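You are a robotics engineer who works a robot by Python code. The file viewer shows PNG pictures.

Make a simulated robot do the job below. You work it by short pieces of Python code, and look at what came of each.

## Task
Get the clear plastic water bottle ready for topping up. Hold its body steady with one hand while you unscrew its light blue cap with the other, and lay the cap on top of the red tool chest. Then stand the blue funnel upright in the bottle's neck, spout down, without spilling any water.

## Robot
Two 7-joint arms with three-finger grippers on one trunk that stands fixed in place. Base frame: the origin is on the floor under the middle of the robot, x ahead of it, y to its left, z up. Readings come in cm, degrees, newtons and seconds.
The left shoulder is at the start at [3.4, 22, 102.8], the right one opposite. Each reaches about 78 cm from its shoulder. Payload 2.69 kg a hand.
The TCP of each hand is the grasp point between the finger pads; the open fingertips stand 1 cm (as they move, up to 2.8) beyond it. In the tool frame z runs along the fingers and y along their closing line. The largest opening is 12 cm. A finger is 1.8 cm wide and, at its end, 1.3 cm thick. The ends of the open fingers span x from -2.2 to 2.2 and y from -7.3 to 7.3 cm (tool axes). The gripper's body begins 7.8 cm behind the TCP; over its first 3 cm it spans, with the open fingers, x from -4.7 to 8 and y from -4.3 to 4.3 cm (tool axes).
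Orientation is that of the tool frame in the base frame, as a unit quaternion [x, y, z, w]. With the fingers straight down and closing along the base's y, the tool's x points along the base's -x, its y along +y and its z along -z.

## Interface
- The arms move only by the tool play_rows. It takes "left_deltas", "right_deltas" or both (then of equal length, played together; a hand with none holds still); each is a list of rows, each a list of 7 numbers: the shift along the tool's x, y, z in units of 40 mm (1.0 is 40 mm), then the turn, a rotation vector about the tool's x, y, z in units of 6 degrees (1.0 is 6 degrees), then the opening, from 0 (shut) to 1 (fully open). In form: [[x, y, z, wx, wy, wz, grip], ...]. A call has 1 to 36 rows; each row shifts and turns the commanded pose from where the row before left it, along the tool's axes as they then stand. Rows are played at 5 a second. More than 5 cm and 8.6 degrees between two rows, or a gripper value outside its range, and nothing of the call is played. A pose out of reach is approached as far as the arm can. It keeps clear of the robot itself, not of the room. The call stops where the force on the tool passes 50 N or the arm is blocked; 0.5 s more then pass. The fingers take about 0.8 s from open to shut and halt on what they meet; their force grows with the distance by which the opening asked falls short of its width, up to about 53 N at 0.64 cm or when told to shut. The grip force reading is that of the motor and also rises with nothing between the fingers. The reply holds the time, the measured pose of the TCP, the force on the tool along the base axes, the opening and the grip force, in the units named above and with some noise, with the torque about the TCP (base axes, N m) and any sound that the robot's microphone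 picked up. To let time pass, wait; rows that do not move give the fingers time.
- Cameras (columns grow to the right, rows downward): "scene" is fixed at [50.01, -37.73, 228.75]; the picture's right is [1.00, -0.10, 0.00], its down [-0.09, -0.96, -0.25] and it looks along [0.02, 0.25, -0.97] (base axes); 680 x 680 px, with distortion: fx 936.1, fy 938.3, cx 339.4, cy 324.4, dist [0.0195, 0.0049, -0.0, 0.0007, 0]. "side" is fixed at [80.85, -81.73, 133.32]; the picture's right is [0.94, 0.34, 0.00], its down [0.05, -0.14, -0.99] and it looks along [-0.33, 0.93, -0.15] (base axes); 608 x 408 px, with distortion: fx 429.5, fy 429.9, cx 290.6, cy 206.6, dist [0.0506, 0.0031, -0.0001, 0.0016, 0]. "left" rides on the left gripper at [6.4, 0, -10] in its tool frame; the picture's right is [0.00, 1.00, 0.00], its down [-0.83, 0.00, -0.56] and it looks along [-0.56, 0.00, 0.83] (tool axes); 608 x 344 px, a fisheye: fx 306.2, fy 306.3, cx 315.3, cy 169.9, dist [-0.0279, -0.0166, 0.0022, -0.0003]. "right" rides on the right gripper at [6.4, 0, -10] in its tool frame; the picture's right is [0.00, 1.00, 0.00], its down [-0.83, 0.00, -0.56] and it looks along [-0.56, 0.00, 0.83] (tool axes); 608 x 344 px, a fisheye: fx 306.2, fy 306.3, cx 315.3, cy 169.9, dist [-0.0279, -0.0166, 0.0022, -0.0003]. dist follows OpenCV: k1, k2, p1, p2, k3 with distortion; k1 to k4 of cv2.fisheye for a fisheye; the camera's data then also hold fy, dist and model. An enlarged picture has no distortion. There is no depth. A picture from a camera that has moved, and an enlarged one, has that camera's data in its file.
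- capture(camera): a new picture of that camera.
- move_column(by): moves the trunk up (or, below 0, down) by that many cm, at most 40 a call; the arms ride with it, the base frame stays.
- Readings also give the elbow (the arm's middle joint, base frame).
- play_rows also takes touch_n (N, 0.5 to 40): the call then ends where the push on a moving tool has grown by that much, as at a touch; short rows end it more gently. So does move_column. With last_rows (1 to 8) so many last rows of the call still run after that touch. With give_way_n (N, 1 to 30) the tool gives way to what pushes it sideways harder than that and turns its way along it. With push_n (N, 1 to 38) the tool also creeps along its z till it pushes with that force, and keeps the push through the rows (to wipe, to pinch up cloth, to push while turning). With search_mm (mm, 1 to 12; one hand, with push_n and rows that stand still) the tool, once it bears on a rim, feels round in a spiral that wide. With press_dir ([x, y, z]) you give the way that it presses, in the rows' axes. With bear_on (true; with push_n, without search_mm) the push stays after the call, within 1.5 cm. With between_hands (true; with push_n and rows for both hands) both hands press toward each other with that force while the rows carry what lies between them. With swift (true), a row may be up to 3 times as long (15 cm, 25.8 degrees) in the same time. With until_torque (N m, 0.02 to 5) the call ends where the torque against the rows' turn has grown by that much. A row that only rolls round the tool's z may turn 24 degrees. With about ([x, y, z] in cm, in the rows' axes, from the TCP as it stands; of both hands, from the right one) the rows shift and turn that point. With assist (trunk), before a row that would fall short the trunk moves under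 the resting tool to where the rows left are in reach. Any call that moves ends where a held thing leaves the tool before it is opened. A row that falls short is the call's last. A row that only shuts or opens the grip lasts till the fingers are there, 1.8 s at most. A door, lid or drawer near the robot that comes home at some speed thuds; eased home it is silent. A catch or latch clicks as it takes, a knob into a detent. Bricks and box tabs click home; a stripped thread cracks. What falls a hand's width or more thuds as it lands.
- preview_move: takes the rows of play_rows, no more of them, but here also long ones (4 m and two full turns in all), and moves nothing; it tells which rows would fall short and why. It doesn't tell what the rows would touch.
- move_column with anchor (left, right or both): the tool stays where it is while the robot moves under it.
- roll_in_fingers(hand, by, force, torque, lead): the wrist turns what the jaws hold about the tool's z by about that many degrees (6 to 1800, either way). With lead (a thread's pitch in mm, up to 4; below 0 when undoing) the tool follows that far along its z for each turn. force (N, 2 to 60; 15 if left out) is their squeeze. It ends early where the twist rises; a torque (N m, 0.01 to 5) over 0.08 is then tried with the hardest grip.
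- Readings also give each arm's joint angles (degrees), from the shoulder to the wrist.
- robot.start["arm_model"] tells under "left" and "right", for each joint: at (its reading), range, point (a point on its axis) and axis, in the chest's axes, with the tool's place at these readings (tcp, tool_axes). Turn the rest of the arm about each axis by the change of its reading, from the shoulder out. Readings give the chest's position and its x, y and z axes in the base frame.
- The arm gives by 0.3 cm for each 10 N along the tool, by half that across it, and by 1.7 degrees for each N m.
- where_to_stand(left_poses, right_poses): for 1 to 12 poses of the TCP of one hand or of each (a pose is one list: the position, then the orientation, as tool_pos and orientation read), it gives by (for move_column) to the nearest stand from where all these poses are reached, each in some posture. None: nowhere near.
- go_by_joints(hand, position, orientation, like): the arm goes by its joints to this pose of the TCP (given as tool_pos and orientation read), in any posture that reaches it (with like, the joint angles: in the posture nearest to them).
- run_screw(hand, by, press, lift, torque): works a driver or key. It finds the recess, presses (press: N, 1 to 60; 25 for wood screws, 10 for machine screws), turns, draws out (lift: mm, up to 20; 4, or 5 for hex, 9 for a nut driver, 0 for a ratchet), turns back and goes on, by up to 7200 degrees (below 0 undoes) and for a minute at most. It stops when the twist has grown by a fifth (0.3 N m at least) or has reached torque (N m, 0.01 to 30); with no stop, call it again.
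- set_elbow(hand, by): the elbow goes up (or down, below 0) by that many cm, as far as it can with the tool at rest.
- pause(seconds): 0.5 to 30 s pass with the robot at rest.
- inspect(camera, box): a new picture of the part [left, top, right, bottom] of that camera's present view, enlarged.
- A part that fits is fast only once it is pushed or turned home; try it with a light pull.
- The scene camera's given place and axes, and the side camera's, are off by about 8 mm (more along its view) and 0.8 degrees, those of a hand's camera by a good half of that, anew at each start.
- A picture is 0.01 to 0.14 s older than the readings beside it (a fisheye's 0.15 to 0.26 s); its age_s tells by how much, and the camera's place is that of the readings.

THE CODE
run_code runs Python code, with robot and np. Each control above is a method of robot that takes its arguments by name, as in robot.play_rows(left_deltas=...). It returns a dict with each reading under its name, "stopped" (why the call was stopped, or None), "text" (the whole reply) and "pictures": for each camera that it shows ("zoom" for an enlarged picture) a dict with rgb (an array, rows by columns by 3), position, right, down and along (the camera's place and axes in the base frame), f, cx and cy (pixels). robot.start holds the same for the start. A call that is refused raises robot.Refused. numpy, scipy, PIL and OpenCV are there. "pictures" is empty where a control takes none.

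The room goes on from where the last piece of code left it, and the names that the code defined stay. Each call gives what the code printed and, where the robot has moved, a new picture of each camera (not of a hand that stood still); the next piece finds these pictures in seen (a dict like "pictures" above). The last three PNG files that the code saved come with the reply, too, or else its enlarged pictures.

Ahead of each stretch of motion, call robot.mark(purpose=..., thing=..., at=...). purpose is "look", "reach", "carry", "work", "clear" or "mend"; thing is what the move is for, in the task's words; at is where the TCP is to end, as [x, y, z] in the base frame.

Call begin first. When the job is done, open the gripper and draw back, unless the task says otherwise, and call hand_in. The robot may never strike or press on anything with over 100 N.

Request:
begin()

```text
The code runs in /workdir/runs/start0.
time: 0.0
left_tool_pos: [34.45, 22.04, 113.81]
left_orientation: [0.0, 1.0, -0.001, -0.001]
left_force: [-0.4, 0.2, -0.1]
left_wrist_torque: [0.0, -0.01, 0.0]
left_finger_gap: 11.98
left_finger_force: 0.0
left_joint angles: [169.6, 38.3, 68.1, 84.6, -45.1, -112.5, 46.2]
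left_elbow: [16.36, 37.8, 123.8]
right_tool_pos: [34.31, -21.93, 113.68]
right_orientation: [0.0, 1.0, -0.001, 0.0]
right_force: [0.0, -0.6, -0.7]
right_wrist_torque: [0.02, 0.03, 0.03]
right_finger_gap: 11.99
right_finger_force: 0.0
right_joint angles: [169.6, 38.3, 67.9, 84.6, -45.1, -112.3, 46.1]
right_elbow: [16.36, -37.98, 123.44]
trunk travel left (down, up): [-39.3, 4.5]
chest position: [1.42, 0.01, 103.5]
chest axes: [[0.9467, 0.0, -0.3222], [0.0, 1.0, 0.0], [0.3222, 0.0, 0.9467]]
at 0 s; pictures: scene, right, left, side
```

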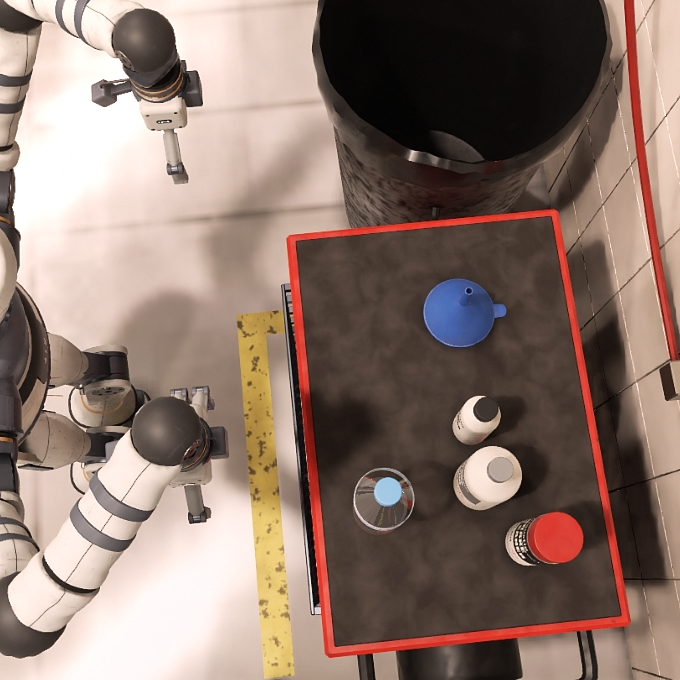

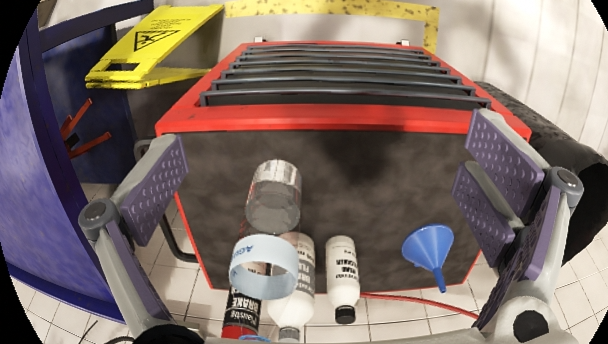

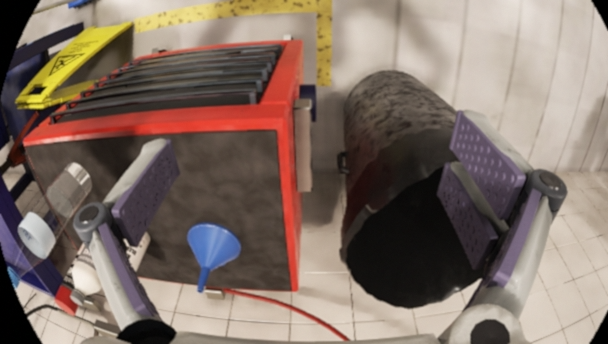

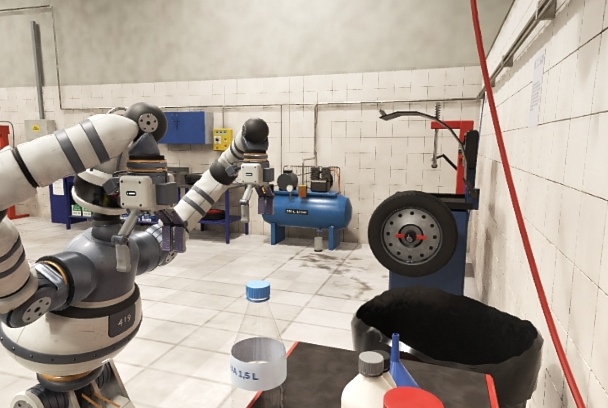

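```python
import json
from PIL import Image
S=robot.start
print(S.keys())
for c,p in S['pictures'].items():
    print(c,{k:(v if k!='rgb' else v.shape) for k,v in p.items()})
print(json.dumps(S['arm_model']))
z1=robot.inspect(camera='scene',box=[330,440,440,550])
z2=robot.inspect(camera='scene',box=[410,260,520,370])
z3=robot.inspect(camera='side',box=[200,268,440,408])
for z in (z1,z2,z3):
    print(z['text']); print({k:(v if k!='rgb' else v.shape) for k,v in z['pictures']['zoom'].items()})
```

```text
dict_keys(['stopped', 'text', 'time', 'left_tool_pos', 'left_orientation', 'left_force', 'left_wrist_torque', 'left_finger_gap', 'left_finger_force', 'left_joint angles', 'left_elbow', 'right_tool_pos', 'right_orientation', 'right_force', 'right_wrist_torque', 'right_finger_gap', 'right_finger_force', 'right_joint angles', 'right_elbow', 'trunk travel left (down, up)', 'chest position', 'chest axes', 'pictures', 'arm_model'])
scene {'position': array([ 50.01, -37.73, 228.75]), 'right': array([ 0.9954, -0.0957,  0.    ]), 'down': array([-0.0926, -0.9629, -0.2535]), 'along': array([ 0.0243,  0.2524, -0.9673]), 'f': 936.1, 'cx': 339.4, 'cy': 324.4, 'fy': 938.3, 'dist': array([ 0.0195,  0.0049, -0.    ,  0.0007,  0.    ]), 'model': 'radial', 'age_s': 0.11, 'rgb': (680, 680, 3)}
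right {'position': array([ 28.08, -21.97, 123.62]), 'right': array([-4.4e-03,  1.0e+00,  8.0e-04]), 'down': array([0.8309, 0.0032, 0.5564]), 'along': array([ 0.5564,  0.0031, -0.8309]), 'f': 306.2, 'cx': 315.3, 'cy': 169.9, 'fy': 306.3, 'dist': array([-0.0279, -0.0166,  0.0022, -0.0003]), 'model': 'fisheye', 'age_s': 0.162, 'rgb': (344, 608, 3)}
left {'position': array([ 27.95,  22.16, 123.8 ]), 'right': array([2.8e-03, 1.0e+00, 3.0e-04]), 'down': array([ 0.8306, -0.0025,  0.5567]), 'along': array([ 0.5567, -0.0013, -0.8306]), 'f': 306.2, 'cx': 315.3, 'cy': 169.9, 'fy': 306.3, 'dist': array([-0.0279, -0.0166,  0.0022, -0.0003]), 'model': 'fisheye', 'age_s': 0.234, 'rgb': (344, 608, 3)}
side {'position': array([ 80.85, -81.73, 133.32]), 'right': array([0.9417, 0.3365, 0.    ]), 'down': array([ 0.051 , -0.1427, -0.9885]), 'along': array([-0.3327,  0.9308, -0.1515]), 'f': 429.5, 'cx': 290.6, 'cy': 206.6, 'fy': 429.9, 'dist': array([ 0.0506,  0.0031, -0.0001,  0.0016,  0.    ]), 'model': 'radial', 'age_s': 0.121, 'rgb': (408, 608, 3)}
{"left": {"at": [169.6, 38.32, 68.12, 84.57, -45.14, -112.52, 46.21], "range": [[-66.0, 170.0], [-23.0, 147.0], [-147.0, 147.0], [2.0, 144.0], [-164.0, 164.0], [-115.0, 115.0], [-172.0, 172.0]], "point": [[2.0, 15.42, 0.0], [2.0, 22.02, 0.0], [3.24, 27.44, 6.74], [7.46, 38.01, 23.88], [11.88, 34.23, 30.82], [20.68, 22.05, 41.23], [22.46, 22.05, 36.02]], "axis": [[0.0, -1.0, 0.0], [-0.9836, 0.0, 0.1806], [-0.1417, -0.62, -0.7717], [0.871, 0.2924, -0.3948], [-0.4818, 0.6662, -0.5693], [-0.6828, -0.6926, -0.2326], [-0.3228, 0.0004, 0.9465]], "slides": [false, false, false, false, false, false, false], "tcp": [27.8, 22.04, 20.37], "tool_axes": [[-0.9465, -0.0008, -0.3228], [-0.0007, 1.0, -0.0006], [0.3228, -0.0004, -0.9465]]}, "right": {"at": [169.6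, 38.26, 67.87, 84.64, -45.13, -112.3, 46.07], "range": [[-66.0, 170.0], [-23.0, 147.0], [-147.0, 147.0], [2.0, 144.0], [-164.0, 164.0], [-115.0, 115.0], [-172.0, 172.0]], "point": [[2.0, -15.42, 0.0], [2.0, -22.02, 0.0], [3.24, -27.43, 6.75], [7.47, -38.0, 23.89], [11.92, -34.2, 30.81], [20.79, -22.02, 41.16], [22.56, -22.02, 35.95]], "axis": [[0.0, -1.0, 0.0], [0.9836, 0.0, -0.1806], [0.1418, -0.6193, 0.7723], [-0.869, 0.2958, 0.3967], [0.4853, 0.6664, 0.5661], [0.6818, -0.6937, 0.2322], [0.3223, 0.0, -0.9466]], "slides": [false, false, false, false, false, false, false], "tcp": [27.89, -22.02, 20.29], "tool_axes": [[-0.9466, 0.0, -0.3223], [0.0, 1.0, 0.0], [0.3223, 0.0, -0.9466]]}}
6.18 times; it has an f, cx and cy of its own
{'position': array([ 50.01, -37.73, 228.75]), 'right': array([ 0.9954, -0.0957,  0.    ]), 'down': array([-0.0926, -0.9629, -0.2535]), 'along': array([ 0.0243,  0.2524, -0.9673]), 'f': 5787.9, 'cx': 58.3, 'cy': -711.4, 'age_s': 0.11, 'rgb': (680, 680, 3)}
6.19 times; it has an f, cx and cy of its own
{'position': array([ 50.01, -37.73, 228.75]), 'right': array([ 0.9954, -0.0957,  0.    ]), 'down': array([-0.0926, -0.9629, -0.2535]), 'along': array([ 0.0243,  0.2524, -0.9673]), 'f': 5792.3, 'cx': -436.6, 'cy': 398.0, 'age_s': 0.11, 'rgb': (680, 680, 3)}
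2.55 times; it has an f, cx and cy of its own
{'position': array([ 80.85, -81.73, 133.32]), 'right': array([0.9417, 0.3365, 0.    ]), 'down': array([ 0.051 , -0.1427, -0.9885]), 'along': array([-0.3327,  0.9308, -0.1515]), 'f': 1094.9, 'cx': 230.4, 'cy': -123.9, 'age_s': 0.121, 'rgb': (410, 608, 3)}
at 0 s; pictures: 002_zoom.png, 003_zoom.png, 004_zoom.png
```

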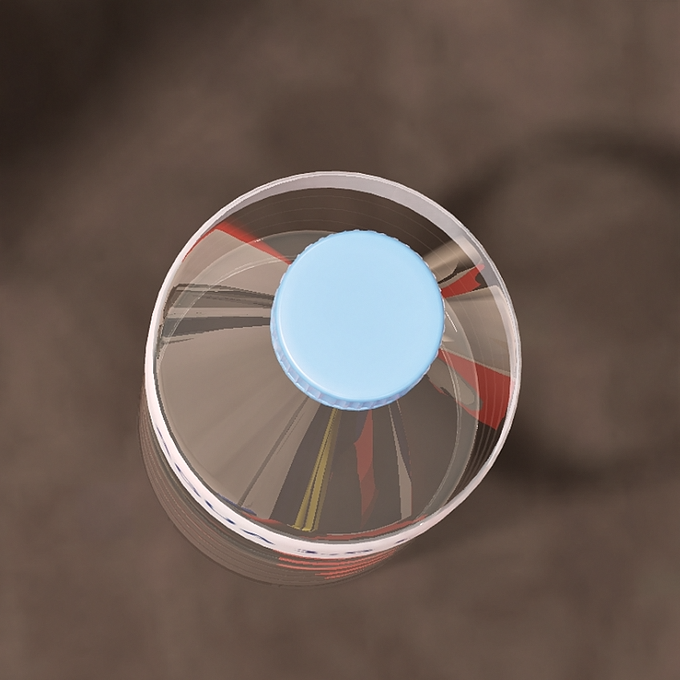

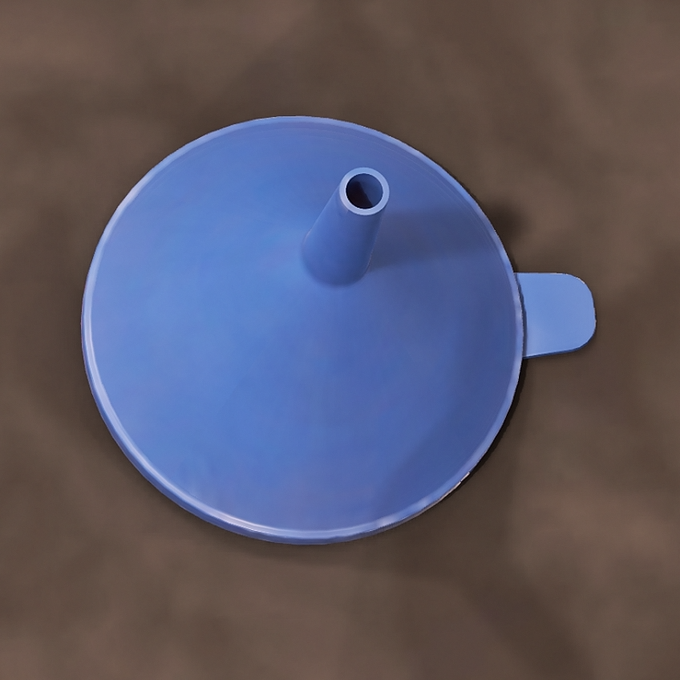

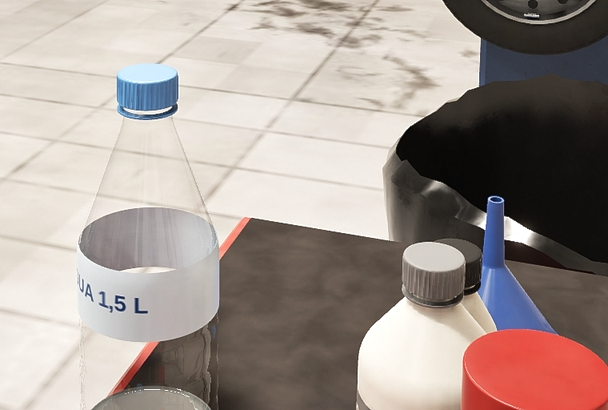

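```python
z4=robot.inspect(camera='side',box=[210,265,311,333])
z5=robot.inspect(camera='right',box=[370,205,490,305])
z6=robot.inspect(camera='left',box=[160,205,280,305])
for z in (z4,z5,z6):
    print(z['text']); print({k:(v if k!='rgb' else v.shape) for k,v in z['pictures']['zoom'].items()})
```

```text
6.03 times; it has an f, cx and cy of its own
{'position': array([ 80.85, -81.73, 133.32]), 'right': array([0.9417, 0.3365, 0.    ]), 'down': array([ 0.051 , -0.1427, -0.9885]), 'along': array([-0.3327,  0.9308, -0.1515]), 'f': 2589.0, 'cx': 485.2, 'cy': -349.6, 'age_s': 0.121, 'rgb': (410, 608, 3)}
3.72 times; it has an f, cx and cy of its own
{'position': array([ 28.08, -21.97, 123.62]), 'right': array([-4.4e-03,  1.0e+00,  8.0e-04]), 'down': array([0.8309, 0.0032, 0.5564]), 'along': array([ 0.5564,  0.0031, -0.8309]), 'f': 1137.8, 'cx': -206.6, 'cy': -77.5, 'age_s': 0.162, 'rgb': (608, 608, 3)}
3.99 times; it has an f, cx and cy of its own
{'position': array([ 27.95,  22.16, 123.8 ]), 'right': array([2.8e-03, 1.0e+00, 3.0e-04]), 'down': array([ 0.8306, -0.0025,  0.5567]), 'along': array([ 0.5567, -0.0013, -0.8306]), 'f': 1221.6, 'cx': 750.3, 'cy': -93.2, 'age_s': 0.234, 'rgb': (608, 608, 3)}
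at 0 s; pictures: 005_zoom.png, 006_zoom.png, 007_zoom.png
```

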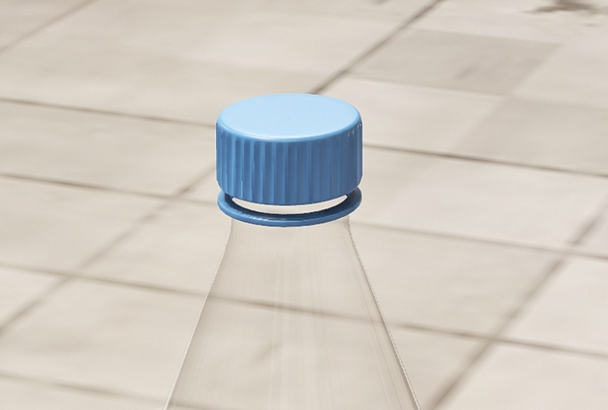

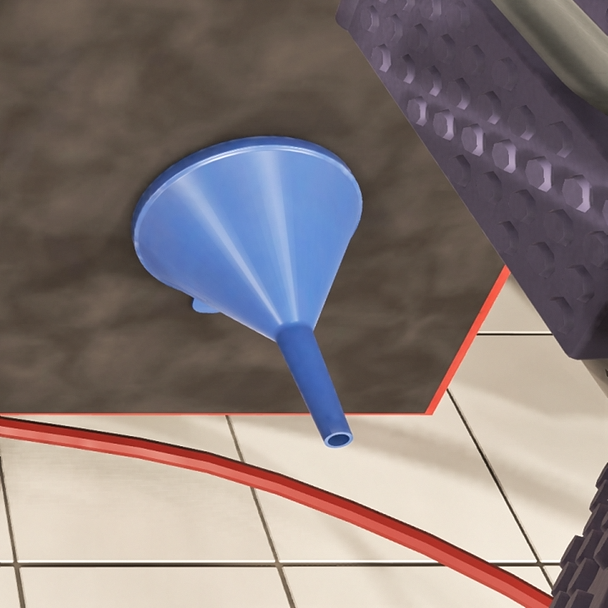

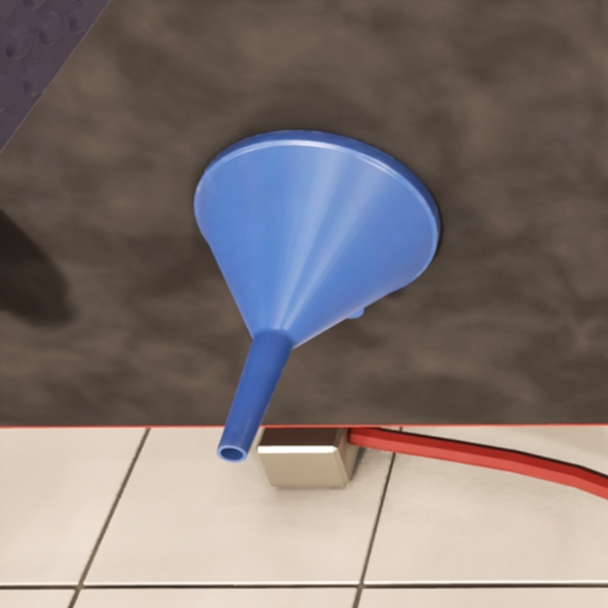

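```python
import cv2
from scipy.spatial.transform import Rotation as Rot
from scipy.optimize import least_squares
np.set_printoptions(precision=2,suppress=True,linewidth=170)
def ray(p,u,v):
    f=p['f'];fy=p.get('fy',f)
    K=np.array([[f,0,p['cx']],[0,fy,p['cy']],[0,0,1.]])
    pt=np.array([[[u,v]]],float)
    if p.get('model')=='fisheye': x,y=cv2.fisheye.undistortPoints(pt,K,np.array(p['dist'],float))[0,0]
    elif p.get('model')=='radial': x,y=cv2.undistortPoints(pt,K,np.array(p['dist'],float))[0,0]
    else: x,y=(u-p['cx'])/f,(v-p['cy'])/fy
    d=x*np.array(p['right'])+y*np.array(p['down'])+np.array(p['along'])
    return np.array(p['position'],float),d/np.linalg.norm(d)
def proj(p,X):
    X=np.atleast_2d(np.array(X,float))-p['position']
    C=np.stack([X@p['right'],X@p['down'],X@p['along']],1)
    f=p['f'];fy=p.get('fy',f)
    K=np.array([[f,0,p['cx']],[0,fy,p['cy']],[0,0,1.]])
    if p.get('model')=='fisheye': return cv2.fisheye.projectPoints(C[None],np.zeros(3),np.zeros(3),K,np.array(p['dist'],float))[0][0]
    d=np.array(p['dist'],float) if p.get('model')=='radial' else np.zeros(5)
    return cv2.projectPoints(C,np.zeros(3),np.zeros(3),K,d)[0][:,0]
def tri(obs):
    A=np.zeros((3,3));b=np.zeros(3);R=[]
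    for p,u,v in obs:
        o,d=ray(p,u,v);M=np.eye(3)-np.outer(d,d);A+=M;b+=M@o;R.append((o,d))
    X=np.linalg.solve(A,b)
    return X,np.array([np.linalg.norm(np.cross(X-o,d)) for o,d in R])
def onz(p,u,v,z):
    o,d=ray(p,u,v);return o+d*(z-o[2])/d[2]
Z=lambda z:z['pictures']['zoom']
P=S['pictures']
ob=[(Z(z2),364,191),(Z(z3),495.5,199),(Z(z5),338.5,439.5),(Z(z6),232,453.5)]
print('spout',tri(ob), tri(ob[2:]), tri(ob[:2]))
print('cap top',tri([(Z(z1),361,313),(Z(z4),289,117)]))
print('corner near-left',tri([(P['scene'],288,236),(P['left'],292,118)]))
print('inner corner near-left',tri([(P['scene'],296,241),(P['left'],277,130)]))
print('inner corner far-left',tri([(P['scene'],552,217),(P['left'],289,289),(Z(z5),424,413)]))
print('inner corner near-right',tri([(P['scene'],335,646),(P['right'],176,134),(P['left'],28,146)]))
print('inner far-right',tri([(P['scene'],618,617),(P['right'],214,289)]))
for c in P: Image.fromarray(P[c]['rgb']).resize((P[c]['rgb'].shape[1]*2,P[c]['rgb'].shape[0]*2),Image.LANCZOS).save(c+'0.png')
```

```text
spout (array([73.14,  1.04, 95.47]), array([0.7 , 0.08, 0.43, 0.3 ])) (array([73.08,  1.41, 95.61]), array([0.1, 0.1])) (array([73.1 ,  0.27, 95.82]), array([0.18, 0.18]))
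cap top (array([ 56.97, -28.9 , 113.48]), array([0.15, 0.15]))
corner near-left (array([47.1 , 17.93, 79.63]), array([0.76, 0.76]))
inner corner near-left (array([48.25, 15.9 , 81.89]), array([0.52, 0.52]))
inner corner far-left (array([90.33, 15.74, 82.76]), array([0.49, 0.52, 0.69]))
inner corner near-right (array([ 48.93, -47.04,  81.36]), array([1.5 , 1.87, 0.57]))
inner far-right (array([ 90.79, -47.53,  82.93]), array([0.71, 0.71]))
at 0 s; pictures: right0.png, left0.png, side0.png
```

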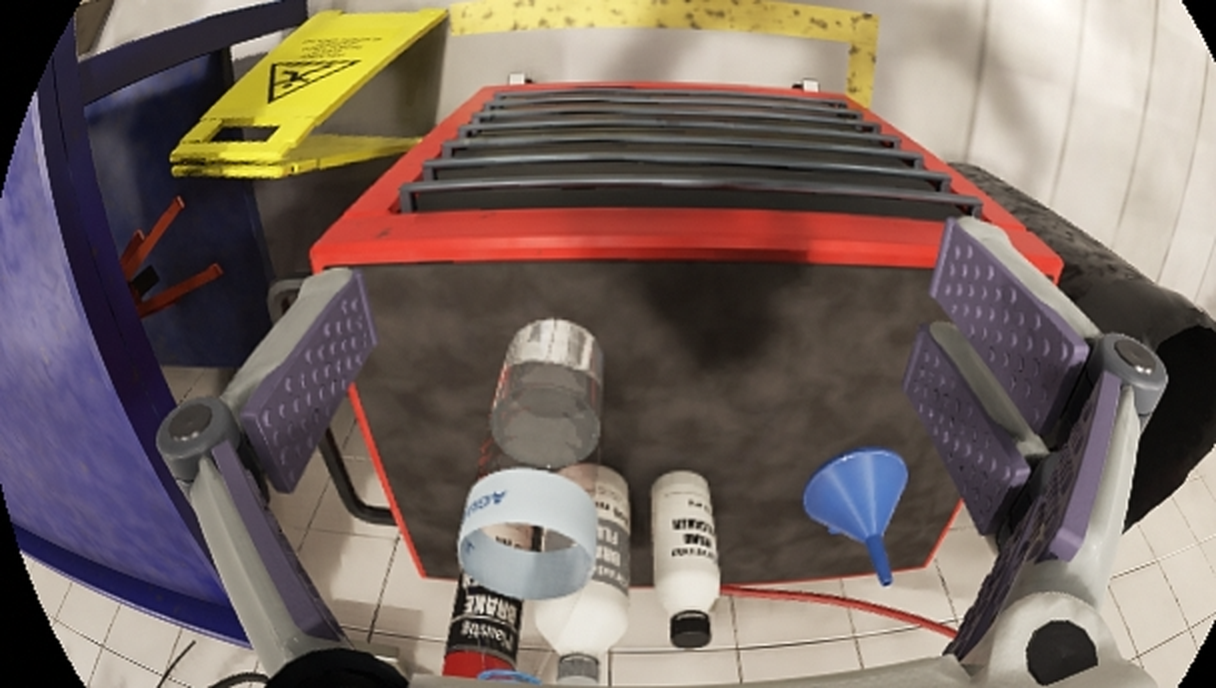

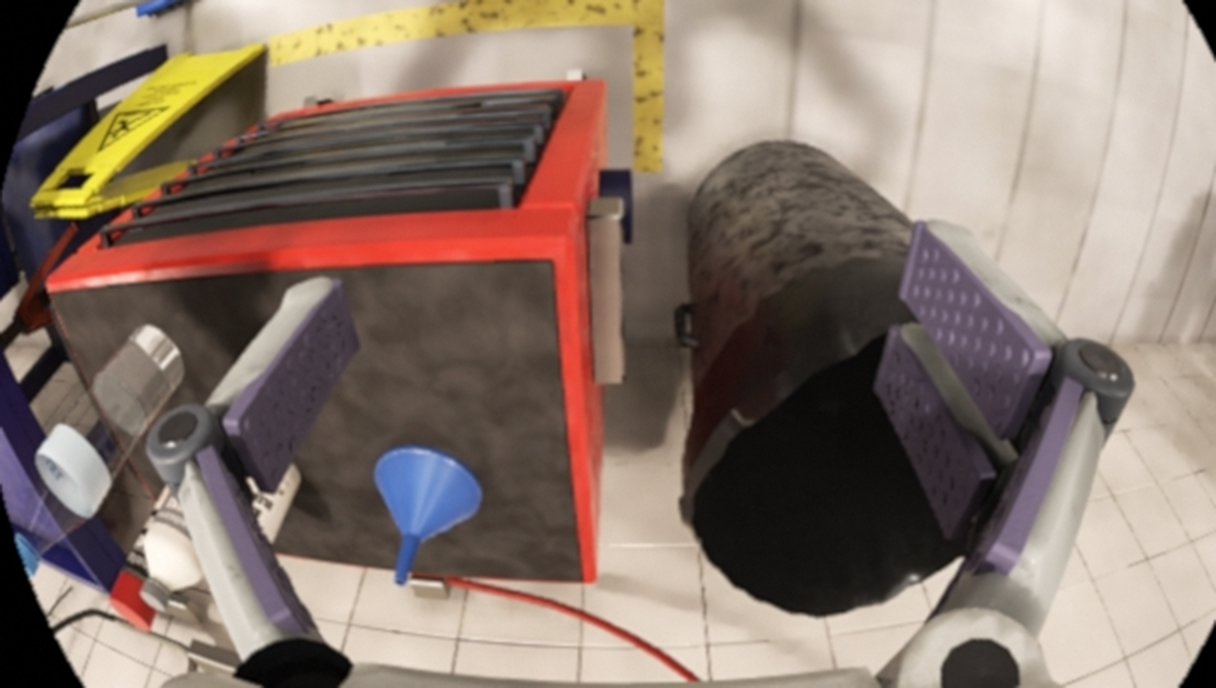

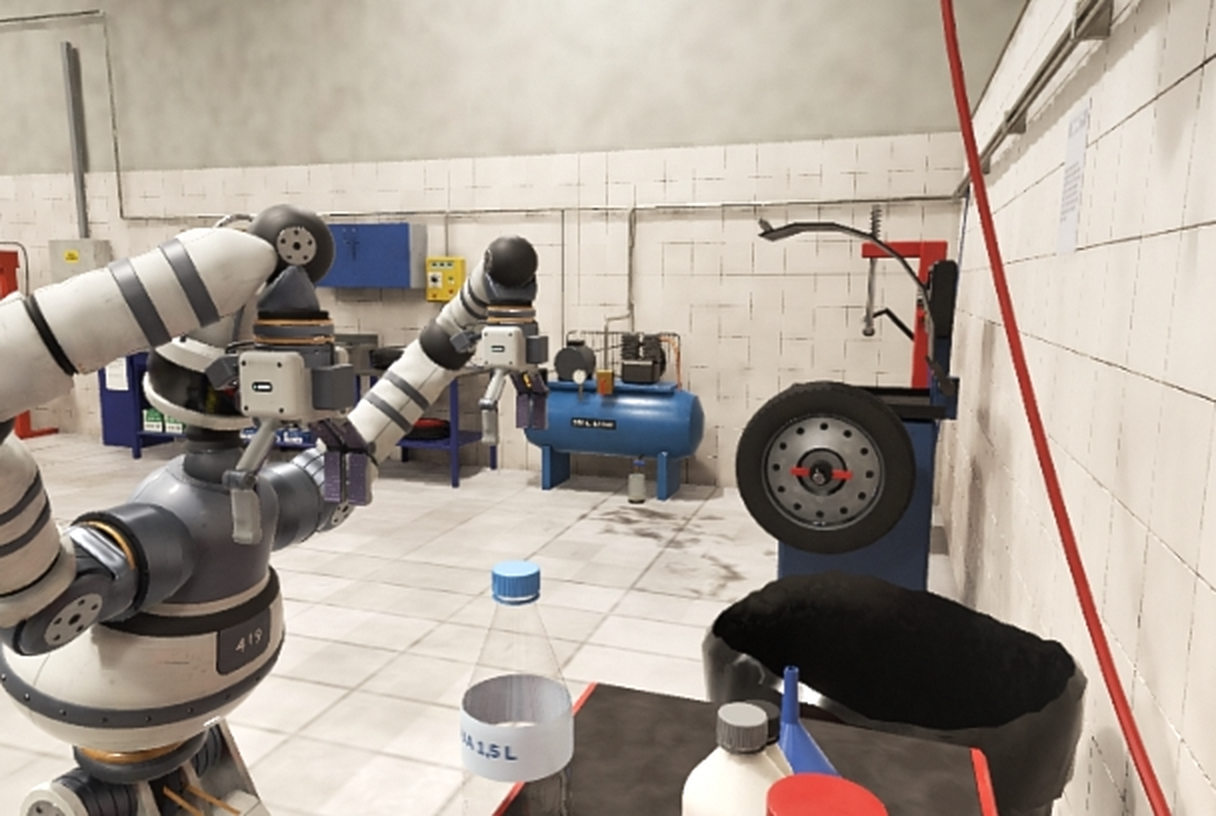

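```python
def ori(az,pitch,roll=0):
    # tool z at azimuth az, pitched down by pitch; roll 0: tool x (camera side) up
    a,p=np.radians([az,pitch])
    z=np.array([np.cos(a)*np.cos(p),np.sin(a)*np.cos(p),-np.sin(p)])
    x=np.array([np.cos(a)*np.sin(p),np.sin(a)*np.sin(p),np.cos(p)])
    return Rot.from_matrix(np.stack([x,np.cross(z,x),z],1))*Rot.from_euler('z',roll,degrees=True)
def pose(p,R): return [float(v) for v in list(p)+list(R.as_quat())]
cap=np.array([57,-28.7,112.7])
for pit in (90,80,70,60,45):
    print('right',pit,robot.where_to_stand(right_poses=[pose(cap+[0,0,1.5*(pit>75)],ori(-7,pit,180))])['text'])
print('left body',robot.where_to_stand(left_poses=[pose([57,-28.7,95],ori(-44,5,0))])['text'])
print('left funnel',robot.where_to_stand(left_poses=[pose([72,1.5,92.5],ori(-17,0,0)),pose([56,-28,115.5],ori(-44,0,180))])['text'])
print(tri([(Z(z2),335,255),(Z(z3),494,265),(Z(z5),295,335),(Z(z6),273,340)]))
z7=robot.inspect(camera='right',box=[200,150,340,344])
z8=robot.inspect(camera='left',box=[0,150,110,300])
z9=robot.inspect(camera='side',box=[90,150,250,280])
```

```text
right 90 by: None
right 80 by: None
right 70 by: None
right 60 by: 0.0
right 45 by: 0.0
left body by: 0.0
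left funnel by: 0.0
(array([73.18,  1.01, 90.13]), array([0.74, 0.13, 0.59, 0.24]))
at 0 s; pictures: scene, side, 015_zoom.png, 016_zoom.png, 017_zoom.png
```

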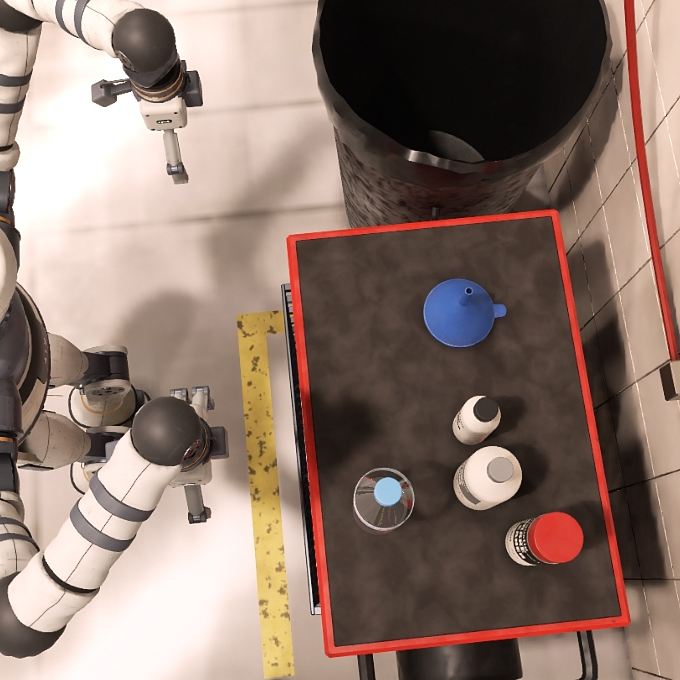

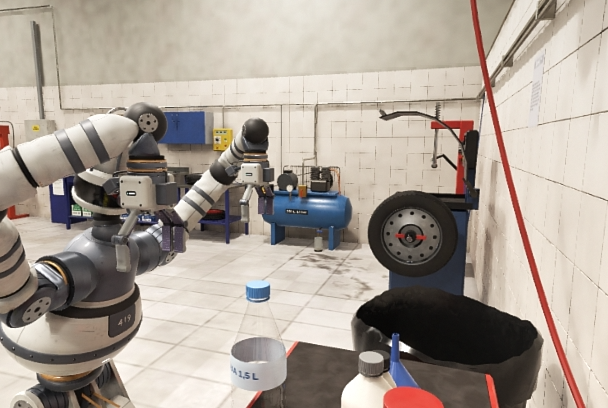

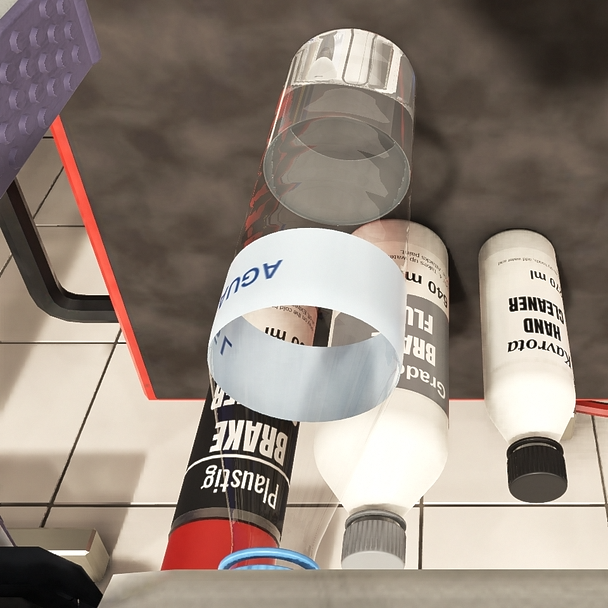

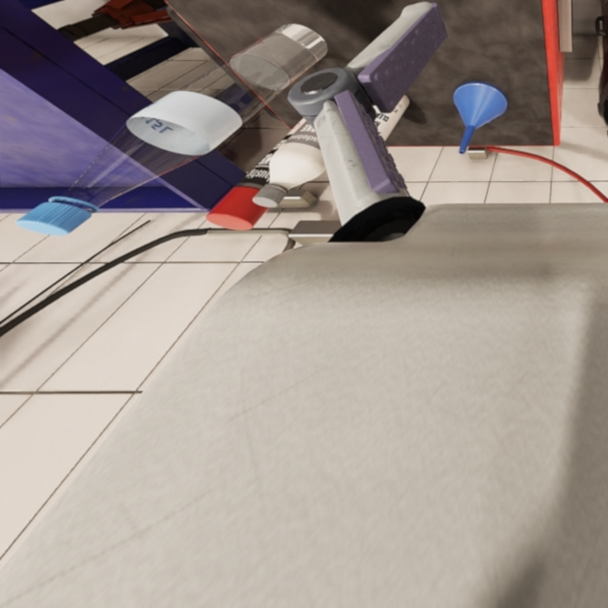

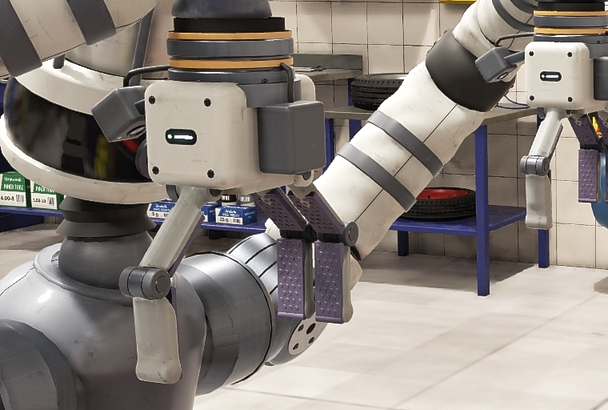

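```python
for x in (53,52,51,50,49,48,47,46,44):
    print(x,robot.where_to_stand(right_poses=[pose([x,-26,114.6],ori(0,90,180))])['text'])
for x in (76,78,80,82,84,86,90):
    print('far',x,[robot.where_to_stand(right_poses=[pose([x,-22,z],ori(0,0,0))])['text'] for z in (70,90,105,115)])
# circle fits
def circ(c,r,n=720):
    t=np.linspace(0,2*np.pi,n);return np.array(c)+np.stack([r*np.cos(t),r*np.sin(t),0*t],1)
def bbox(p,c,r):
    q=proj(p,circ(c,r));return np.array([q[:,0].min(),q[:,1].min(),q[:,0].max(),q[:,1].max()])
print('label top',tri([(Z(z1),338,355),(Z(z3),149,238),(Z(z7),305,364)]))
print('cap mid',tri([(Z(z1),358,320),(Z(z4),289,149),(Z(z8),53,217)]))
for c,p in (('scene',Z(z1)),('side',Z(z3)),('right',Z(z7))): print(c,bbox(p,[57,-28.7,103],4.0),bbox(p,[57,-28.7,99],4.0),bbox(p,[57,-28.7,82],4.0))
for nm,a,b in (('hand cleaner',(487,409),(537,487)),('brake fluid',(500,470),(372,572))):
    print(nm,tri([(P['scene'],*a),(Z(z7),*b)]))
print('can',tri([(P['scene'],557,537),(Z(z3),536,360)]))
```

```text
53 by: None
52 by: None
51 by: None
50 by: None
49 by: None
48 by: None
47 by: None
46 by: None
44 by: 0.0
far 76 ['by: -30.0', 'by: -20.0', 'by: -10.0', 'by: 0.0']
far 78 ['by: -30.0', 'by: -20.0', 'by: -10.0', 'by: None']
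far 80 ['by: -30.0', 'by: -20.0', 'by: -10.0', 'by: None']
far 82 ['by: -30.0', 'by: -20.0', 'by: None', 'by: None']
far 84 ['by: -30.0', 'by: None', 'by: None', 'by: None']
far 86 ['by: -30.0', 'by: None', 'by: None', 'by: None']
far 90 ['by: None', 'by: None', 'by: None', 'by: None']
label top (array([ 56.89, -28.4 , 103.47]), array([0.64, 0.13, 0.59]))
cap mid (array([ 57.01, -28.75, 112.38]), array([0.32, 0.29, 0.33]))
scene [155.96 152.2  529.14 530.37] [153.   171.79 514.91 538.75] [142.22 243.45 462.9  569.34]
side [ 77.32 218.35 219.52 287.98] [ 78.81 280.38 219.63 357.66] [ 84.86 531.86 220.06 638.42]
right [187.37 292.05 381.43 411.99] [211.49 217.26 387.62 335.51] [278.32  13.94 404.88 117.71]
hand cleaner (array([ 72.43, -17.57, 100.2 ]), array([0.6, 0.6]))
brake fluid (array([ 72.38, -26.38, 104.49]), array([0.64, 0.64]))
can (array([ 78.41, -36.18, 105.38]), array([0.21, 0.21]))
at 0 s; pictures: scene, side
```

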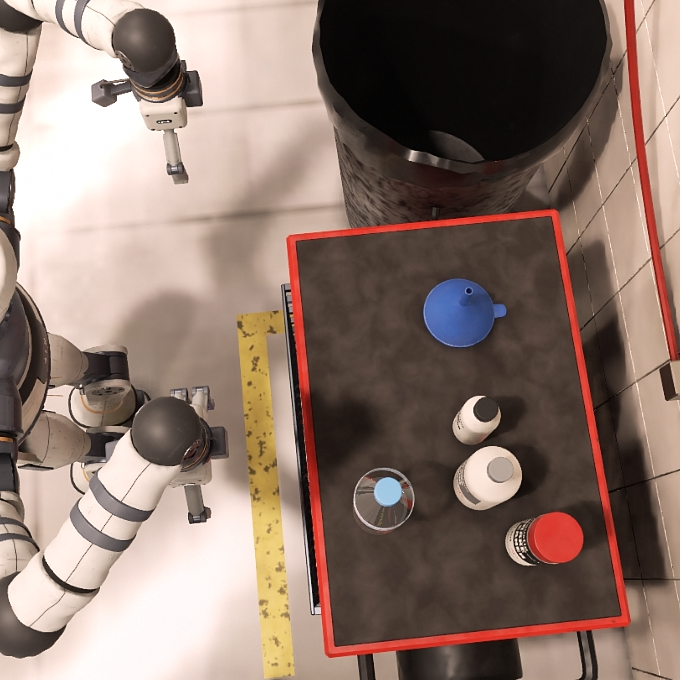

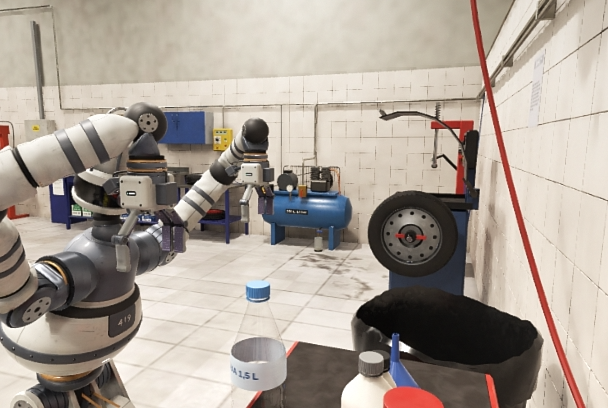

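```python
from scipy.spatial.transform import Slerp, RotationSpline
from scipy.interpolate import CubicSpline, PchipInterpolator
last=dict(S)
def cur(h): return np.array(last[h+'_tool_pos'],float),Rot.from_quat(last[h+'_orientation'])
def upd(r,show=True):
    for k,v in r.items(): last[k]=v
    if show: print(r['text'])
    return r
def dense(wps,pivot=0,blend=0.45,M=60):
    # polyline through waypoints (p,R,g) with rounded corners; interpolates the point 'pivot' cm behind the TCP
    off=np.array([0,0,-pivot])
    W=[(np.array(p,float)+R.apply(off),R,g) for p,R,g in wps]
    def mix(a,b,t): return (a[0]+(b[0]-a[0])*t, a[1]*Rot.from_rotvec((a[1].inv()*b[1]).as_rotvec()*t), a[2]+(b[2]-a[2])*t)
    out=[];s=W[0]
    bl=blend if hasattr(blend,'__len__') else [(blend,blend)]*len(W)
    for i in range(1,len(W)-1):
        a=mix(W[i],W[i-1],bl[i-1][0]);b=mix(W[i],W[i+1],bl[i-1][1])
        out+=[mix(s,a,t) for t in np.linspace(0,1,M,endpoint=False)]
        out+=[mix(mix(a,W[i],t),mix(W[i],b,t),t) for t in np.linspace(0,1,M,endpoint=False)]
        s=b
    out+=[mix(s,W[-1],t) for t in np.linspace(0,1,M)]
    return [(p-R.apply(off),R,g) for p,R,g in out]
def arc(D,v,w):
    return np.r_[0,np.cumsum([max(np.linalg.norm(b[0]-a[0])/v,np.degrees((a[1].inv()*b[1]).magnitude())/w,1e-7) for a,b in zip(D,D[1:])])]
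def prof(n,up=2,dn=3):
    i=np.arange(n);return np.minimum(1,np.minimum((i+1)/(up+1),(n-i)/(dn+1)))
def need(D,v=3.5,w=7.5,up=2,dn=3):
    L=arc(D,v,w)[-1];n=1
    while prof(n,up,dn).sum()<L:n+=1
    return n
def sample(D,n=None,v=3.5,w=7.5,up=2,dn=3):
    s=arc(D,v,w);n=n or need(D,v,w,up,dn)
    t=np.cumsum(prof(n,up,dn));t=np.minimum(t/t[-1]*s[-1],s[-1])
    Pp=np.array([d[0] for d in D]);G=np.array([d[2] for d in D]);sl=Slerp(s,Rot.concatenate([d[1] for d in D]))
    return [D[0]]+[(np.array([np.interp(x,s,Pp[:,k]) for k in range(3)]),sl(x),float(np.interp(x,s,G))) for x in t]
def rows(T):
    return [[float(x) for x in np.r_[a[1].inv().apply(b[0]-a[0])/4,np.degrees((a[1].inv()*b[1]).as_rotvec())/6,np.clip(b[2],0,1)]] for a,b in zip(T,T[1:])]
def still(g,n=1): return [[0,0,0,0,0,0,float(g)] for _ in range(n)]
AM=S['arm_model']
def fk(h,q):
    m=AM[h];R=np.eye(3);t=np.zeros(3);pts=[]
    for i in range(7):
        p=np.array(m['point'][i]);pts.append(R@p+t)
        Ri=Rot.from_rotvec(np.array(m['axis'][i])*np.radians(q[i]-m['at'][i])).as_matrix()
        t=t+R@(p-Ri@p);R=R@Ri
    C=np.array(last['chest axes']).T;c=np.array(last['chest position'])
    return C@(R@np.array(m['tcp'])+t)+c,Rot.from_matrix(C@R@np.array(m['tool_axes']).T),np.array(pts)@C.T+c
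def ik(h,p,R,q0,marg=2):
    lo,hi=np.array(AM[h]['range']).T;lo=lo+marg;hi=hi-marg
    q0=np.clip(q0,lo+1e-3,hi-1e-3)
    def f(q):
        a,b,_=fk(h,q);return np.r_[a-p,np.degrees((b.inv()*R).as_rotvec())*.5,(q-q0)*0.003]
    r=least_squares(f,q0,bounds=(lo,hi));return r.x,np.linalg.norm(r.fun[:6])
print(fk('left',S['left_joint angles'])[0],fk('left',S['left_joint angles'])[1].as_quat())
B0=np.array([56.9,-28.5]);GZ=98.5
pL,RL=cur('left');Rg=ori(-44,0,180);pg=np.r_[B0,GZ]
TL=sample(dense([(pL,RL,1),(pg-Rg.apply([0,0,13]),Rg,1),(pg,Rg,1)],pivot=18,blend=[(0.2,0.55)]),dn=4)
for p,R,g in TL: print(p,R.apply([0,0,1]))
r=robot.preview_move(left_deltas=rows(TL));print(r)
pR,RR=cur('right')
for tilt,gx,gy in ((0,42,-24),(8,48,-26),(10,49,-26),(10,47,-26),(12,50,-26),(15,52,-27)):
    Rt=Rot.from_euler('y',-tilt,degrees=True)
    tcp=np.array([gx,gy,GZ+1.7])+Rt.apply([0,0,113.4-GZ+1.2])
    for up in (0,4):
        q,e=ik('right',tcp+Rt.apply([0,0,up]),Rt*RR,np.array(S['right_joint angles']),0.5)
        print(tilt,gx,up,tcp,q,round(e,2),robot.preview_move(right_deltas=rows([(pR,RR,1),(tcp+Rt.apply([0,0,up]),Rt*RR,1)]))['text'])
```

```text
[ 34.29  22.03 113.81] [-0.  1. -0.  0.]
[ 34.45  22.04 113.81] [-0. -0. -1.]
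[ 34.96  21.27 113.18] [ 0.03 -0.01 -1.  ]
[ 35.99  19.71 111.96] [ 0.08 -0.04 -1.  ]
[ 37.53  17.28 110.23] [ 0.17 -0.08 -0.98]
[ 39.05  14.75 108.62] [ 0.25 -0.12 -0.96]
[ 40.52  12.13 107.14] [ 0.33 -0.17 -0.93]
[ 41.95   9.41 105.79] [ 0.41 -0.22 -0.89]
[ 43.29   6.59 104.57] [ 0.49 -0.27 -0.83]
[ 44.53   3.67 103.48] [ 0.56 -0.32 -0.77]
[ 45.64   0.65 102.52] [ 0.62 -0.37 -0.69]
[ 46.59  -2.45 101.67] [ 0.67 -0.43 -0.61]
[ 47.34  -5.57 100.95] [ 0.71 -0.49 -0.51]
[ 47.84  -8.63 100.33] [ 0.74 -0.54 -0.41]
[ 48.11 -11.63  99.8 ] [ 0.75 -0.59 -0.3 ]
[ 48.32 -14.74  99.32] [ 0.75 -0.63 -0.19]
[ 48.9  -18.01  98.91] [ 0.74 -0.66 -0.1 ]
[ 50.13 -21.11  98.63] [ 0.73 -0.69 -0.03]
[ 52.09 -23.82  98.5 ] [ 0.72 -0.69 -0.  ]
[ 54.  -25.7  98.5] [ 0.72 -0.69  0.  ]
[ 55.45 -27.1   98.5 ] [ 0.72 -0.69  0.  ]
[ 56.42 -28.03  98.5 ] [ 0.72 -0.69  0.  ]
[ 56.9 -28.5  98.5] [ 0.72 -0.69  0.  ]
{'stopped': None, 'text': 'left hand would fall short: row 15, 16, 17, 19 (row 15: joint 5 at its end (1 is at the shoulder); short by 3.3 cm and 6.0 degrees; another posture of the arm reaches the last pose; with assist the robot looks for a place from which the rows are in reach)', 'left hand would fall short': 'row 15, 16, 17, 19 (row 15: joint 5 at its end (1 is at the shoulder); short by 3.3 cm and 6.0 degrees; another posture of the arm reaches the last pose; with assist the robot looks for a place from which the rows are in reach)', 'pictures': {}}
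0 42 0 [ 42.  -24.  116.3] [ 166.57   23.22   52.79   53.72  -43.61 -114.5    23.02] 0.01 every row is in reach
0 42 4 [ 42.  -24.  116.3] [ 169.5    14.53   36.52   42.37  -31.64 -114.5    13.03] 1.96 right hand would fall short: row 1 (row 1: joint 1, 6 at its end (1 is at the shoulder); short by 5.8 cm and 0.0 degrees; no clear posture reaches the last pose from here; it does with the tool turned by [0.0, -15.0, 0.0] degrees about the base axes; with assist the robot looks for a place from which the rows are in reach)
8 48 0 [ 45.76 -26.   116.14] [ 161.11   26.82   63.99   51.53  -57.14 -111.38   21.85] 0.0 every row is in reach
8 48 4 [ 45.76 -26.   116.14] [ 165.74   15.71   43.92   34.13  -41.62 -114.5     9.47] 0.02 every row is in reach
10 49 0 [ 46.2  -26.   116.06] [ 161.55   27.83   64.1    53.69  -57.83 -109.11   22.65] 0.0 every row is in reach
10 49 4 [ 46.2  -26.   116.06] [ 163.89   20.04   57.92   38.59  -53.16 -114.5    14.5 ] 0.01 every row is in reach
10 47 0 [ 44.2  -26.   116.06] [ 164.08   31.58   65.01   61.36  -57.33 -109.04   26.78] 0.0 every row is in reach
10 47 4 [ 44.2  -26.   116.06] [ 166.31   25.28   62.4    48.75  -55.01 -114.5    20.59] 0.0 every row is in reach
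12 50 0 [ 46.65 -26.   115.95] [ 161.95   28.87   64.19   55.89  -58.6  -106.81   23.48] 0.0 every row is in reach
12 50 4 [ 46.65 -26.   115.95] [ 163.22   22.74   63.7    42.7   -57.88 -113.23   17.47] 0.01 every row is in reach
15 52 0 [ 47.83 -27.   115.75] [ 161.9    30.37   63.77   56.84  -60.34 -103.59   22.43] 0.0 every row is in reach
15 52 4 [ 47.83 -27.   115.75] [ 163.58   25.07   63.54   45.5   -59.26 -109.61   17.33] 0.0 every row is in reach
at 0 s; pictures: scene, side
```

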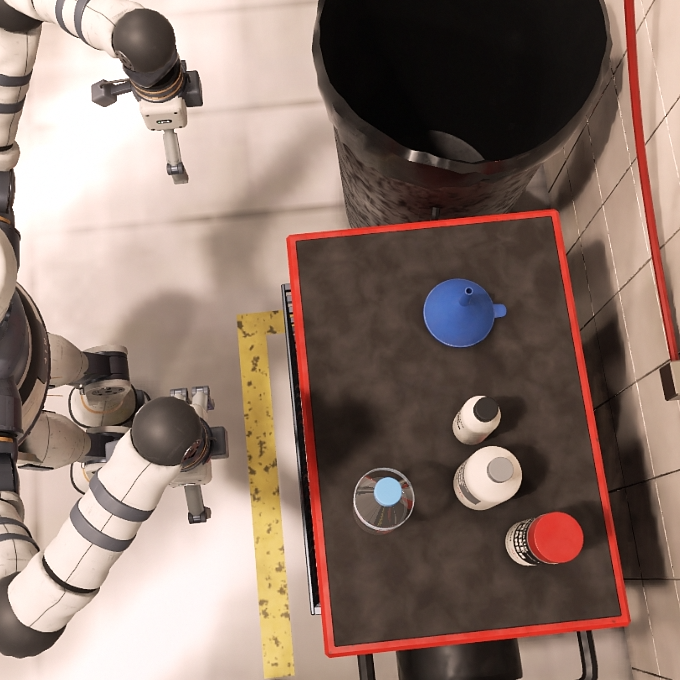

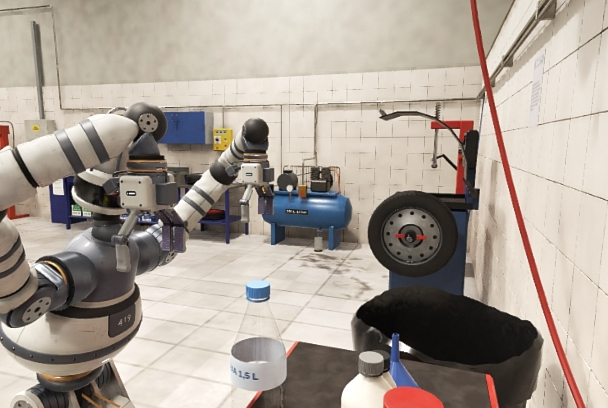

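```python
def track(h,T,q0=None):
    q=np.array(last[h+'_joint angles'] if q0 is None else q0,float);out=[]
    for p,R,g in T:
        q,e=ik(h,p,R,q,0.3);out.append(np.r_[q,e,fk(h,q)[2][3]])
    return np.array(out)
Rt=Rot.from_euler('y',-10,degrees=True)
for az in (-44,-50,-55):
  for pit in (10,15,20):
    Rg=ori(az,pit,180);hd=np.array([np.cos(np.radians(az)),np.sin(np.radians(az)),0])
    TL=sample(dense([(pL,RL,1),(pg-Rg.apply([0,0,13]),Rg,1),(pg,Rg,1)],pivot=18,blend=[(0.2,0.55)]),dn=4)
    T2=TL+[(pg+[0,0,1.5],Rg,1),(np.array([48,-26,GZ+1.7]),Rt*Rg,1),(pg,Rg,1)]
    Q=track('left',T2)
    print(az,pit,len(TL),Q[len(TL)-1],np.abs(np.diff(Q[:len(TL),:7],axis=0)).max(),Q[-2][:7],robot.preview_move(left_deltas=rows(T2))['text'][:150])
```

```text
-44 10 21 [ 113.17  -16.13   81.74   56.85 -160.55  -28.32   83.2     0.     30.46   11.25  104.52] 15.255819060262198 [ 149.27  -22.7    52.7    88.79 -163.7   -48.04  135.3 ] left hand would fall short: row 22, 23 (row 22: joint 5 at its end (1 is at the shoulder); short by 7.1 cm and 8.0 degrees; another posture of the arm
-44 15 21 [ 124.11  -19.39   67.58   54.52 -143.3   -23.17   87.46    0.     29.25    9.89  108.83] 14.331724370889916 [ 141.77  -15.81   59.71   88.94 -163.7   -45.53  121.55] left hand would fall short: row 22, 23 (row 22: joint 5 at its end (1 is at the shoulder); short by 1.0 cm and 1.0 degrees; no clear posture reaches t
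-44 20 21 [ 127.37  -21.56   64.79   50.7  -120.9   -21.37   70.99    0.     28.47    8.95  110.03] 12.217273442994255 [ 127.3    -9.2    76.25   87.87 -156.79  -48.69   92.17] every row is in reach
-50 10 21 [ 115.32  -14.57   77.64   55.74 -158.84  -18.61   84.98    0.     30.69   12.02  105.37] 15.989350642427269 [  79.07   -9.82  122.93   88.43 -163.7   -44.98   23.78] left hand would fall short: row 22, 23 (row 22: joint 5 at its end (1 is at the shoulder); short by 5.3 cm and 6.0 degrees; another posture of the arm
-50 15 21 [ 122.32  -17.03   69.35   53.38 -138.56  -15.58   77.57    0.     29.86   10.97  108.21] 15.060412025471521 [ 109.81   -3.77   91.56   88.86 -163.7   -45.2    70.32] left hand would fall short: row 22 (row 22: joint 5 at its end (1 is at the shoulder); short by 1.3 cm and 1.0 degrees; another posture of the arm rea
-50 20 21 [ 125.97  -19.48   65.62   49.52 -108.36  -14.99   54.02    0.     29.06    9.89  109.59] 12.652161656979388 [ 118.76   -4.89   84.55   88.01 -156.56  -44.14   76.69] every row is in reach
-55 10 21 [ 114.94  -13.65   77.49   53.37 -152.56  -10.68   77.38    0.     30.86   12.47  105.2 ] 15.917178444449675 [  70.86  -14.2   129.75   88.95 -163.7   -44.61   10.5 ] left hand would fall short: row 22 (row 22: joint 5 at its end (1 is at the shoulder); short by 0.7 cm and 1.0 degrees; another posture of the arm rea
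-55 15 21 [ 123.6   -16.97   65.     50.95 -126.99   -6.69   68.61    0.     29.82   11.08  108.62] 14.616998371568954 [ 110.98   -1.7    89.32   88.64 -163.7   -37.83   70.92] every row is in reach
-55 20 21 [120.77 -17.22  74.35  46.94 -91.8  -15.55  24.8    0.    29.89  10.8  107.71] 13.192250253410837 [ 107.55   -3.02   96.61   87.29 -152.43  -42.69   55.02] every row is in reach
at 0 s; pictures: scene, side
```

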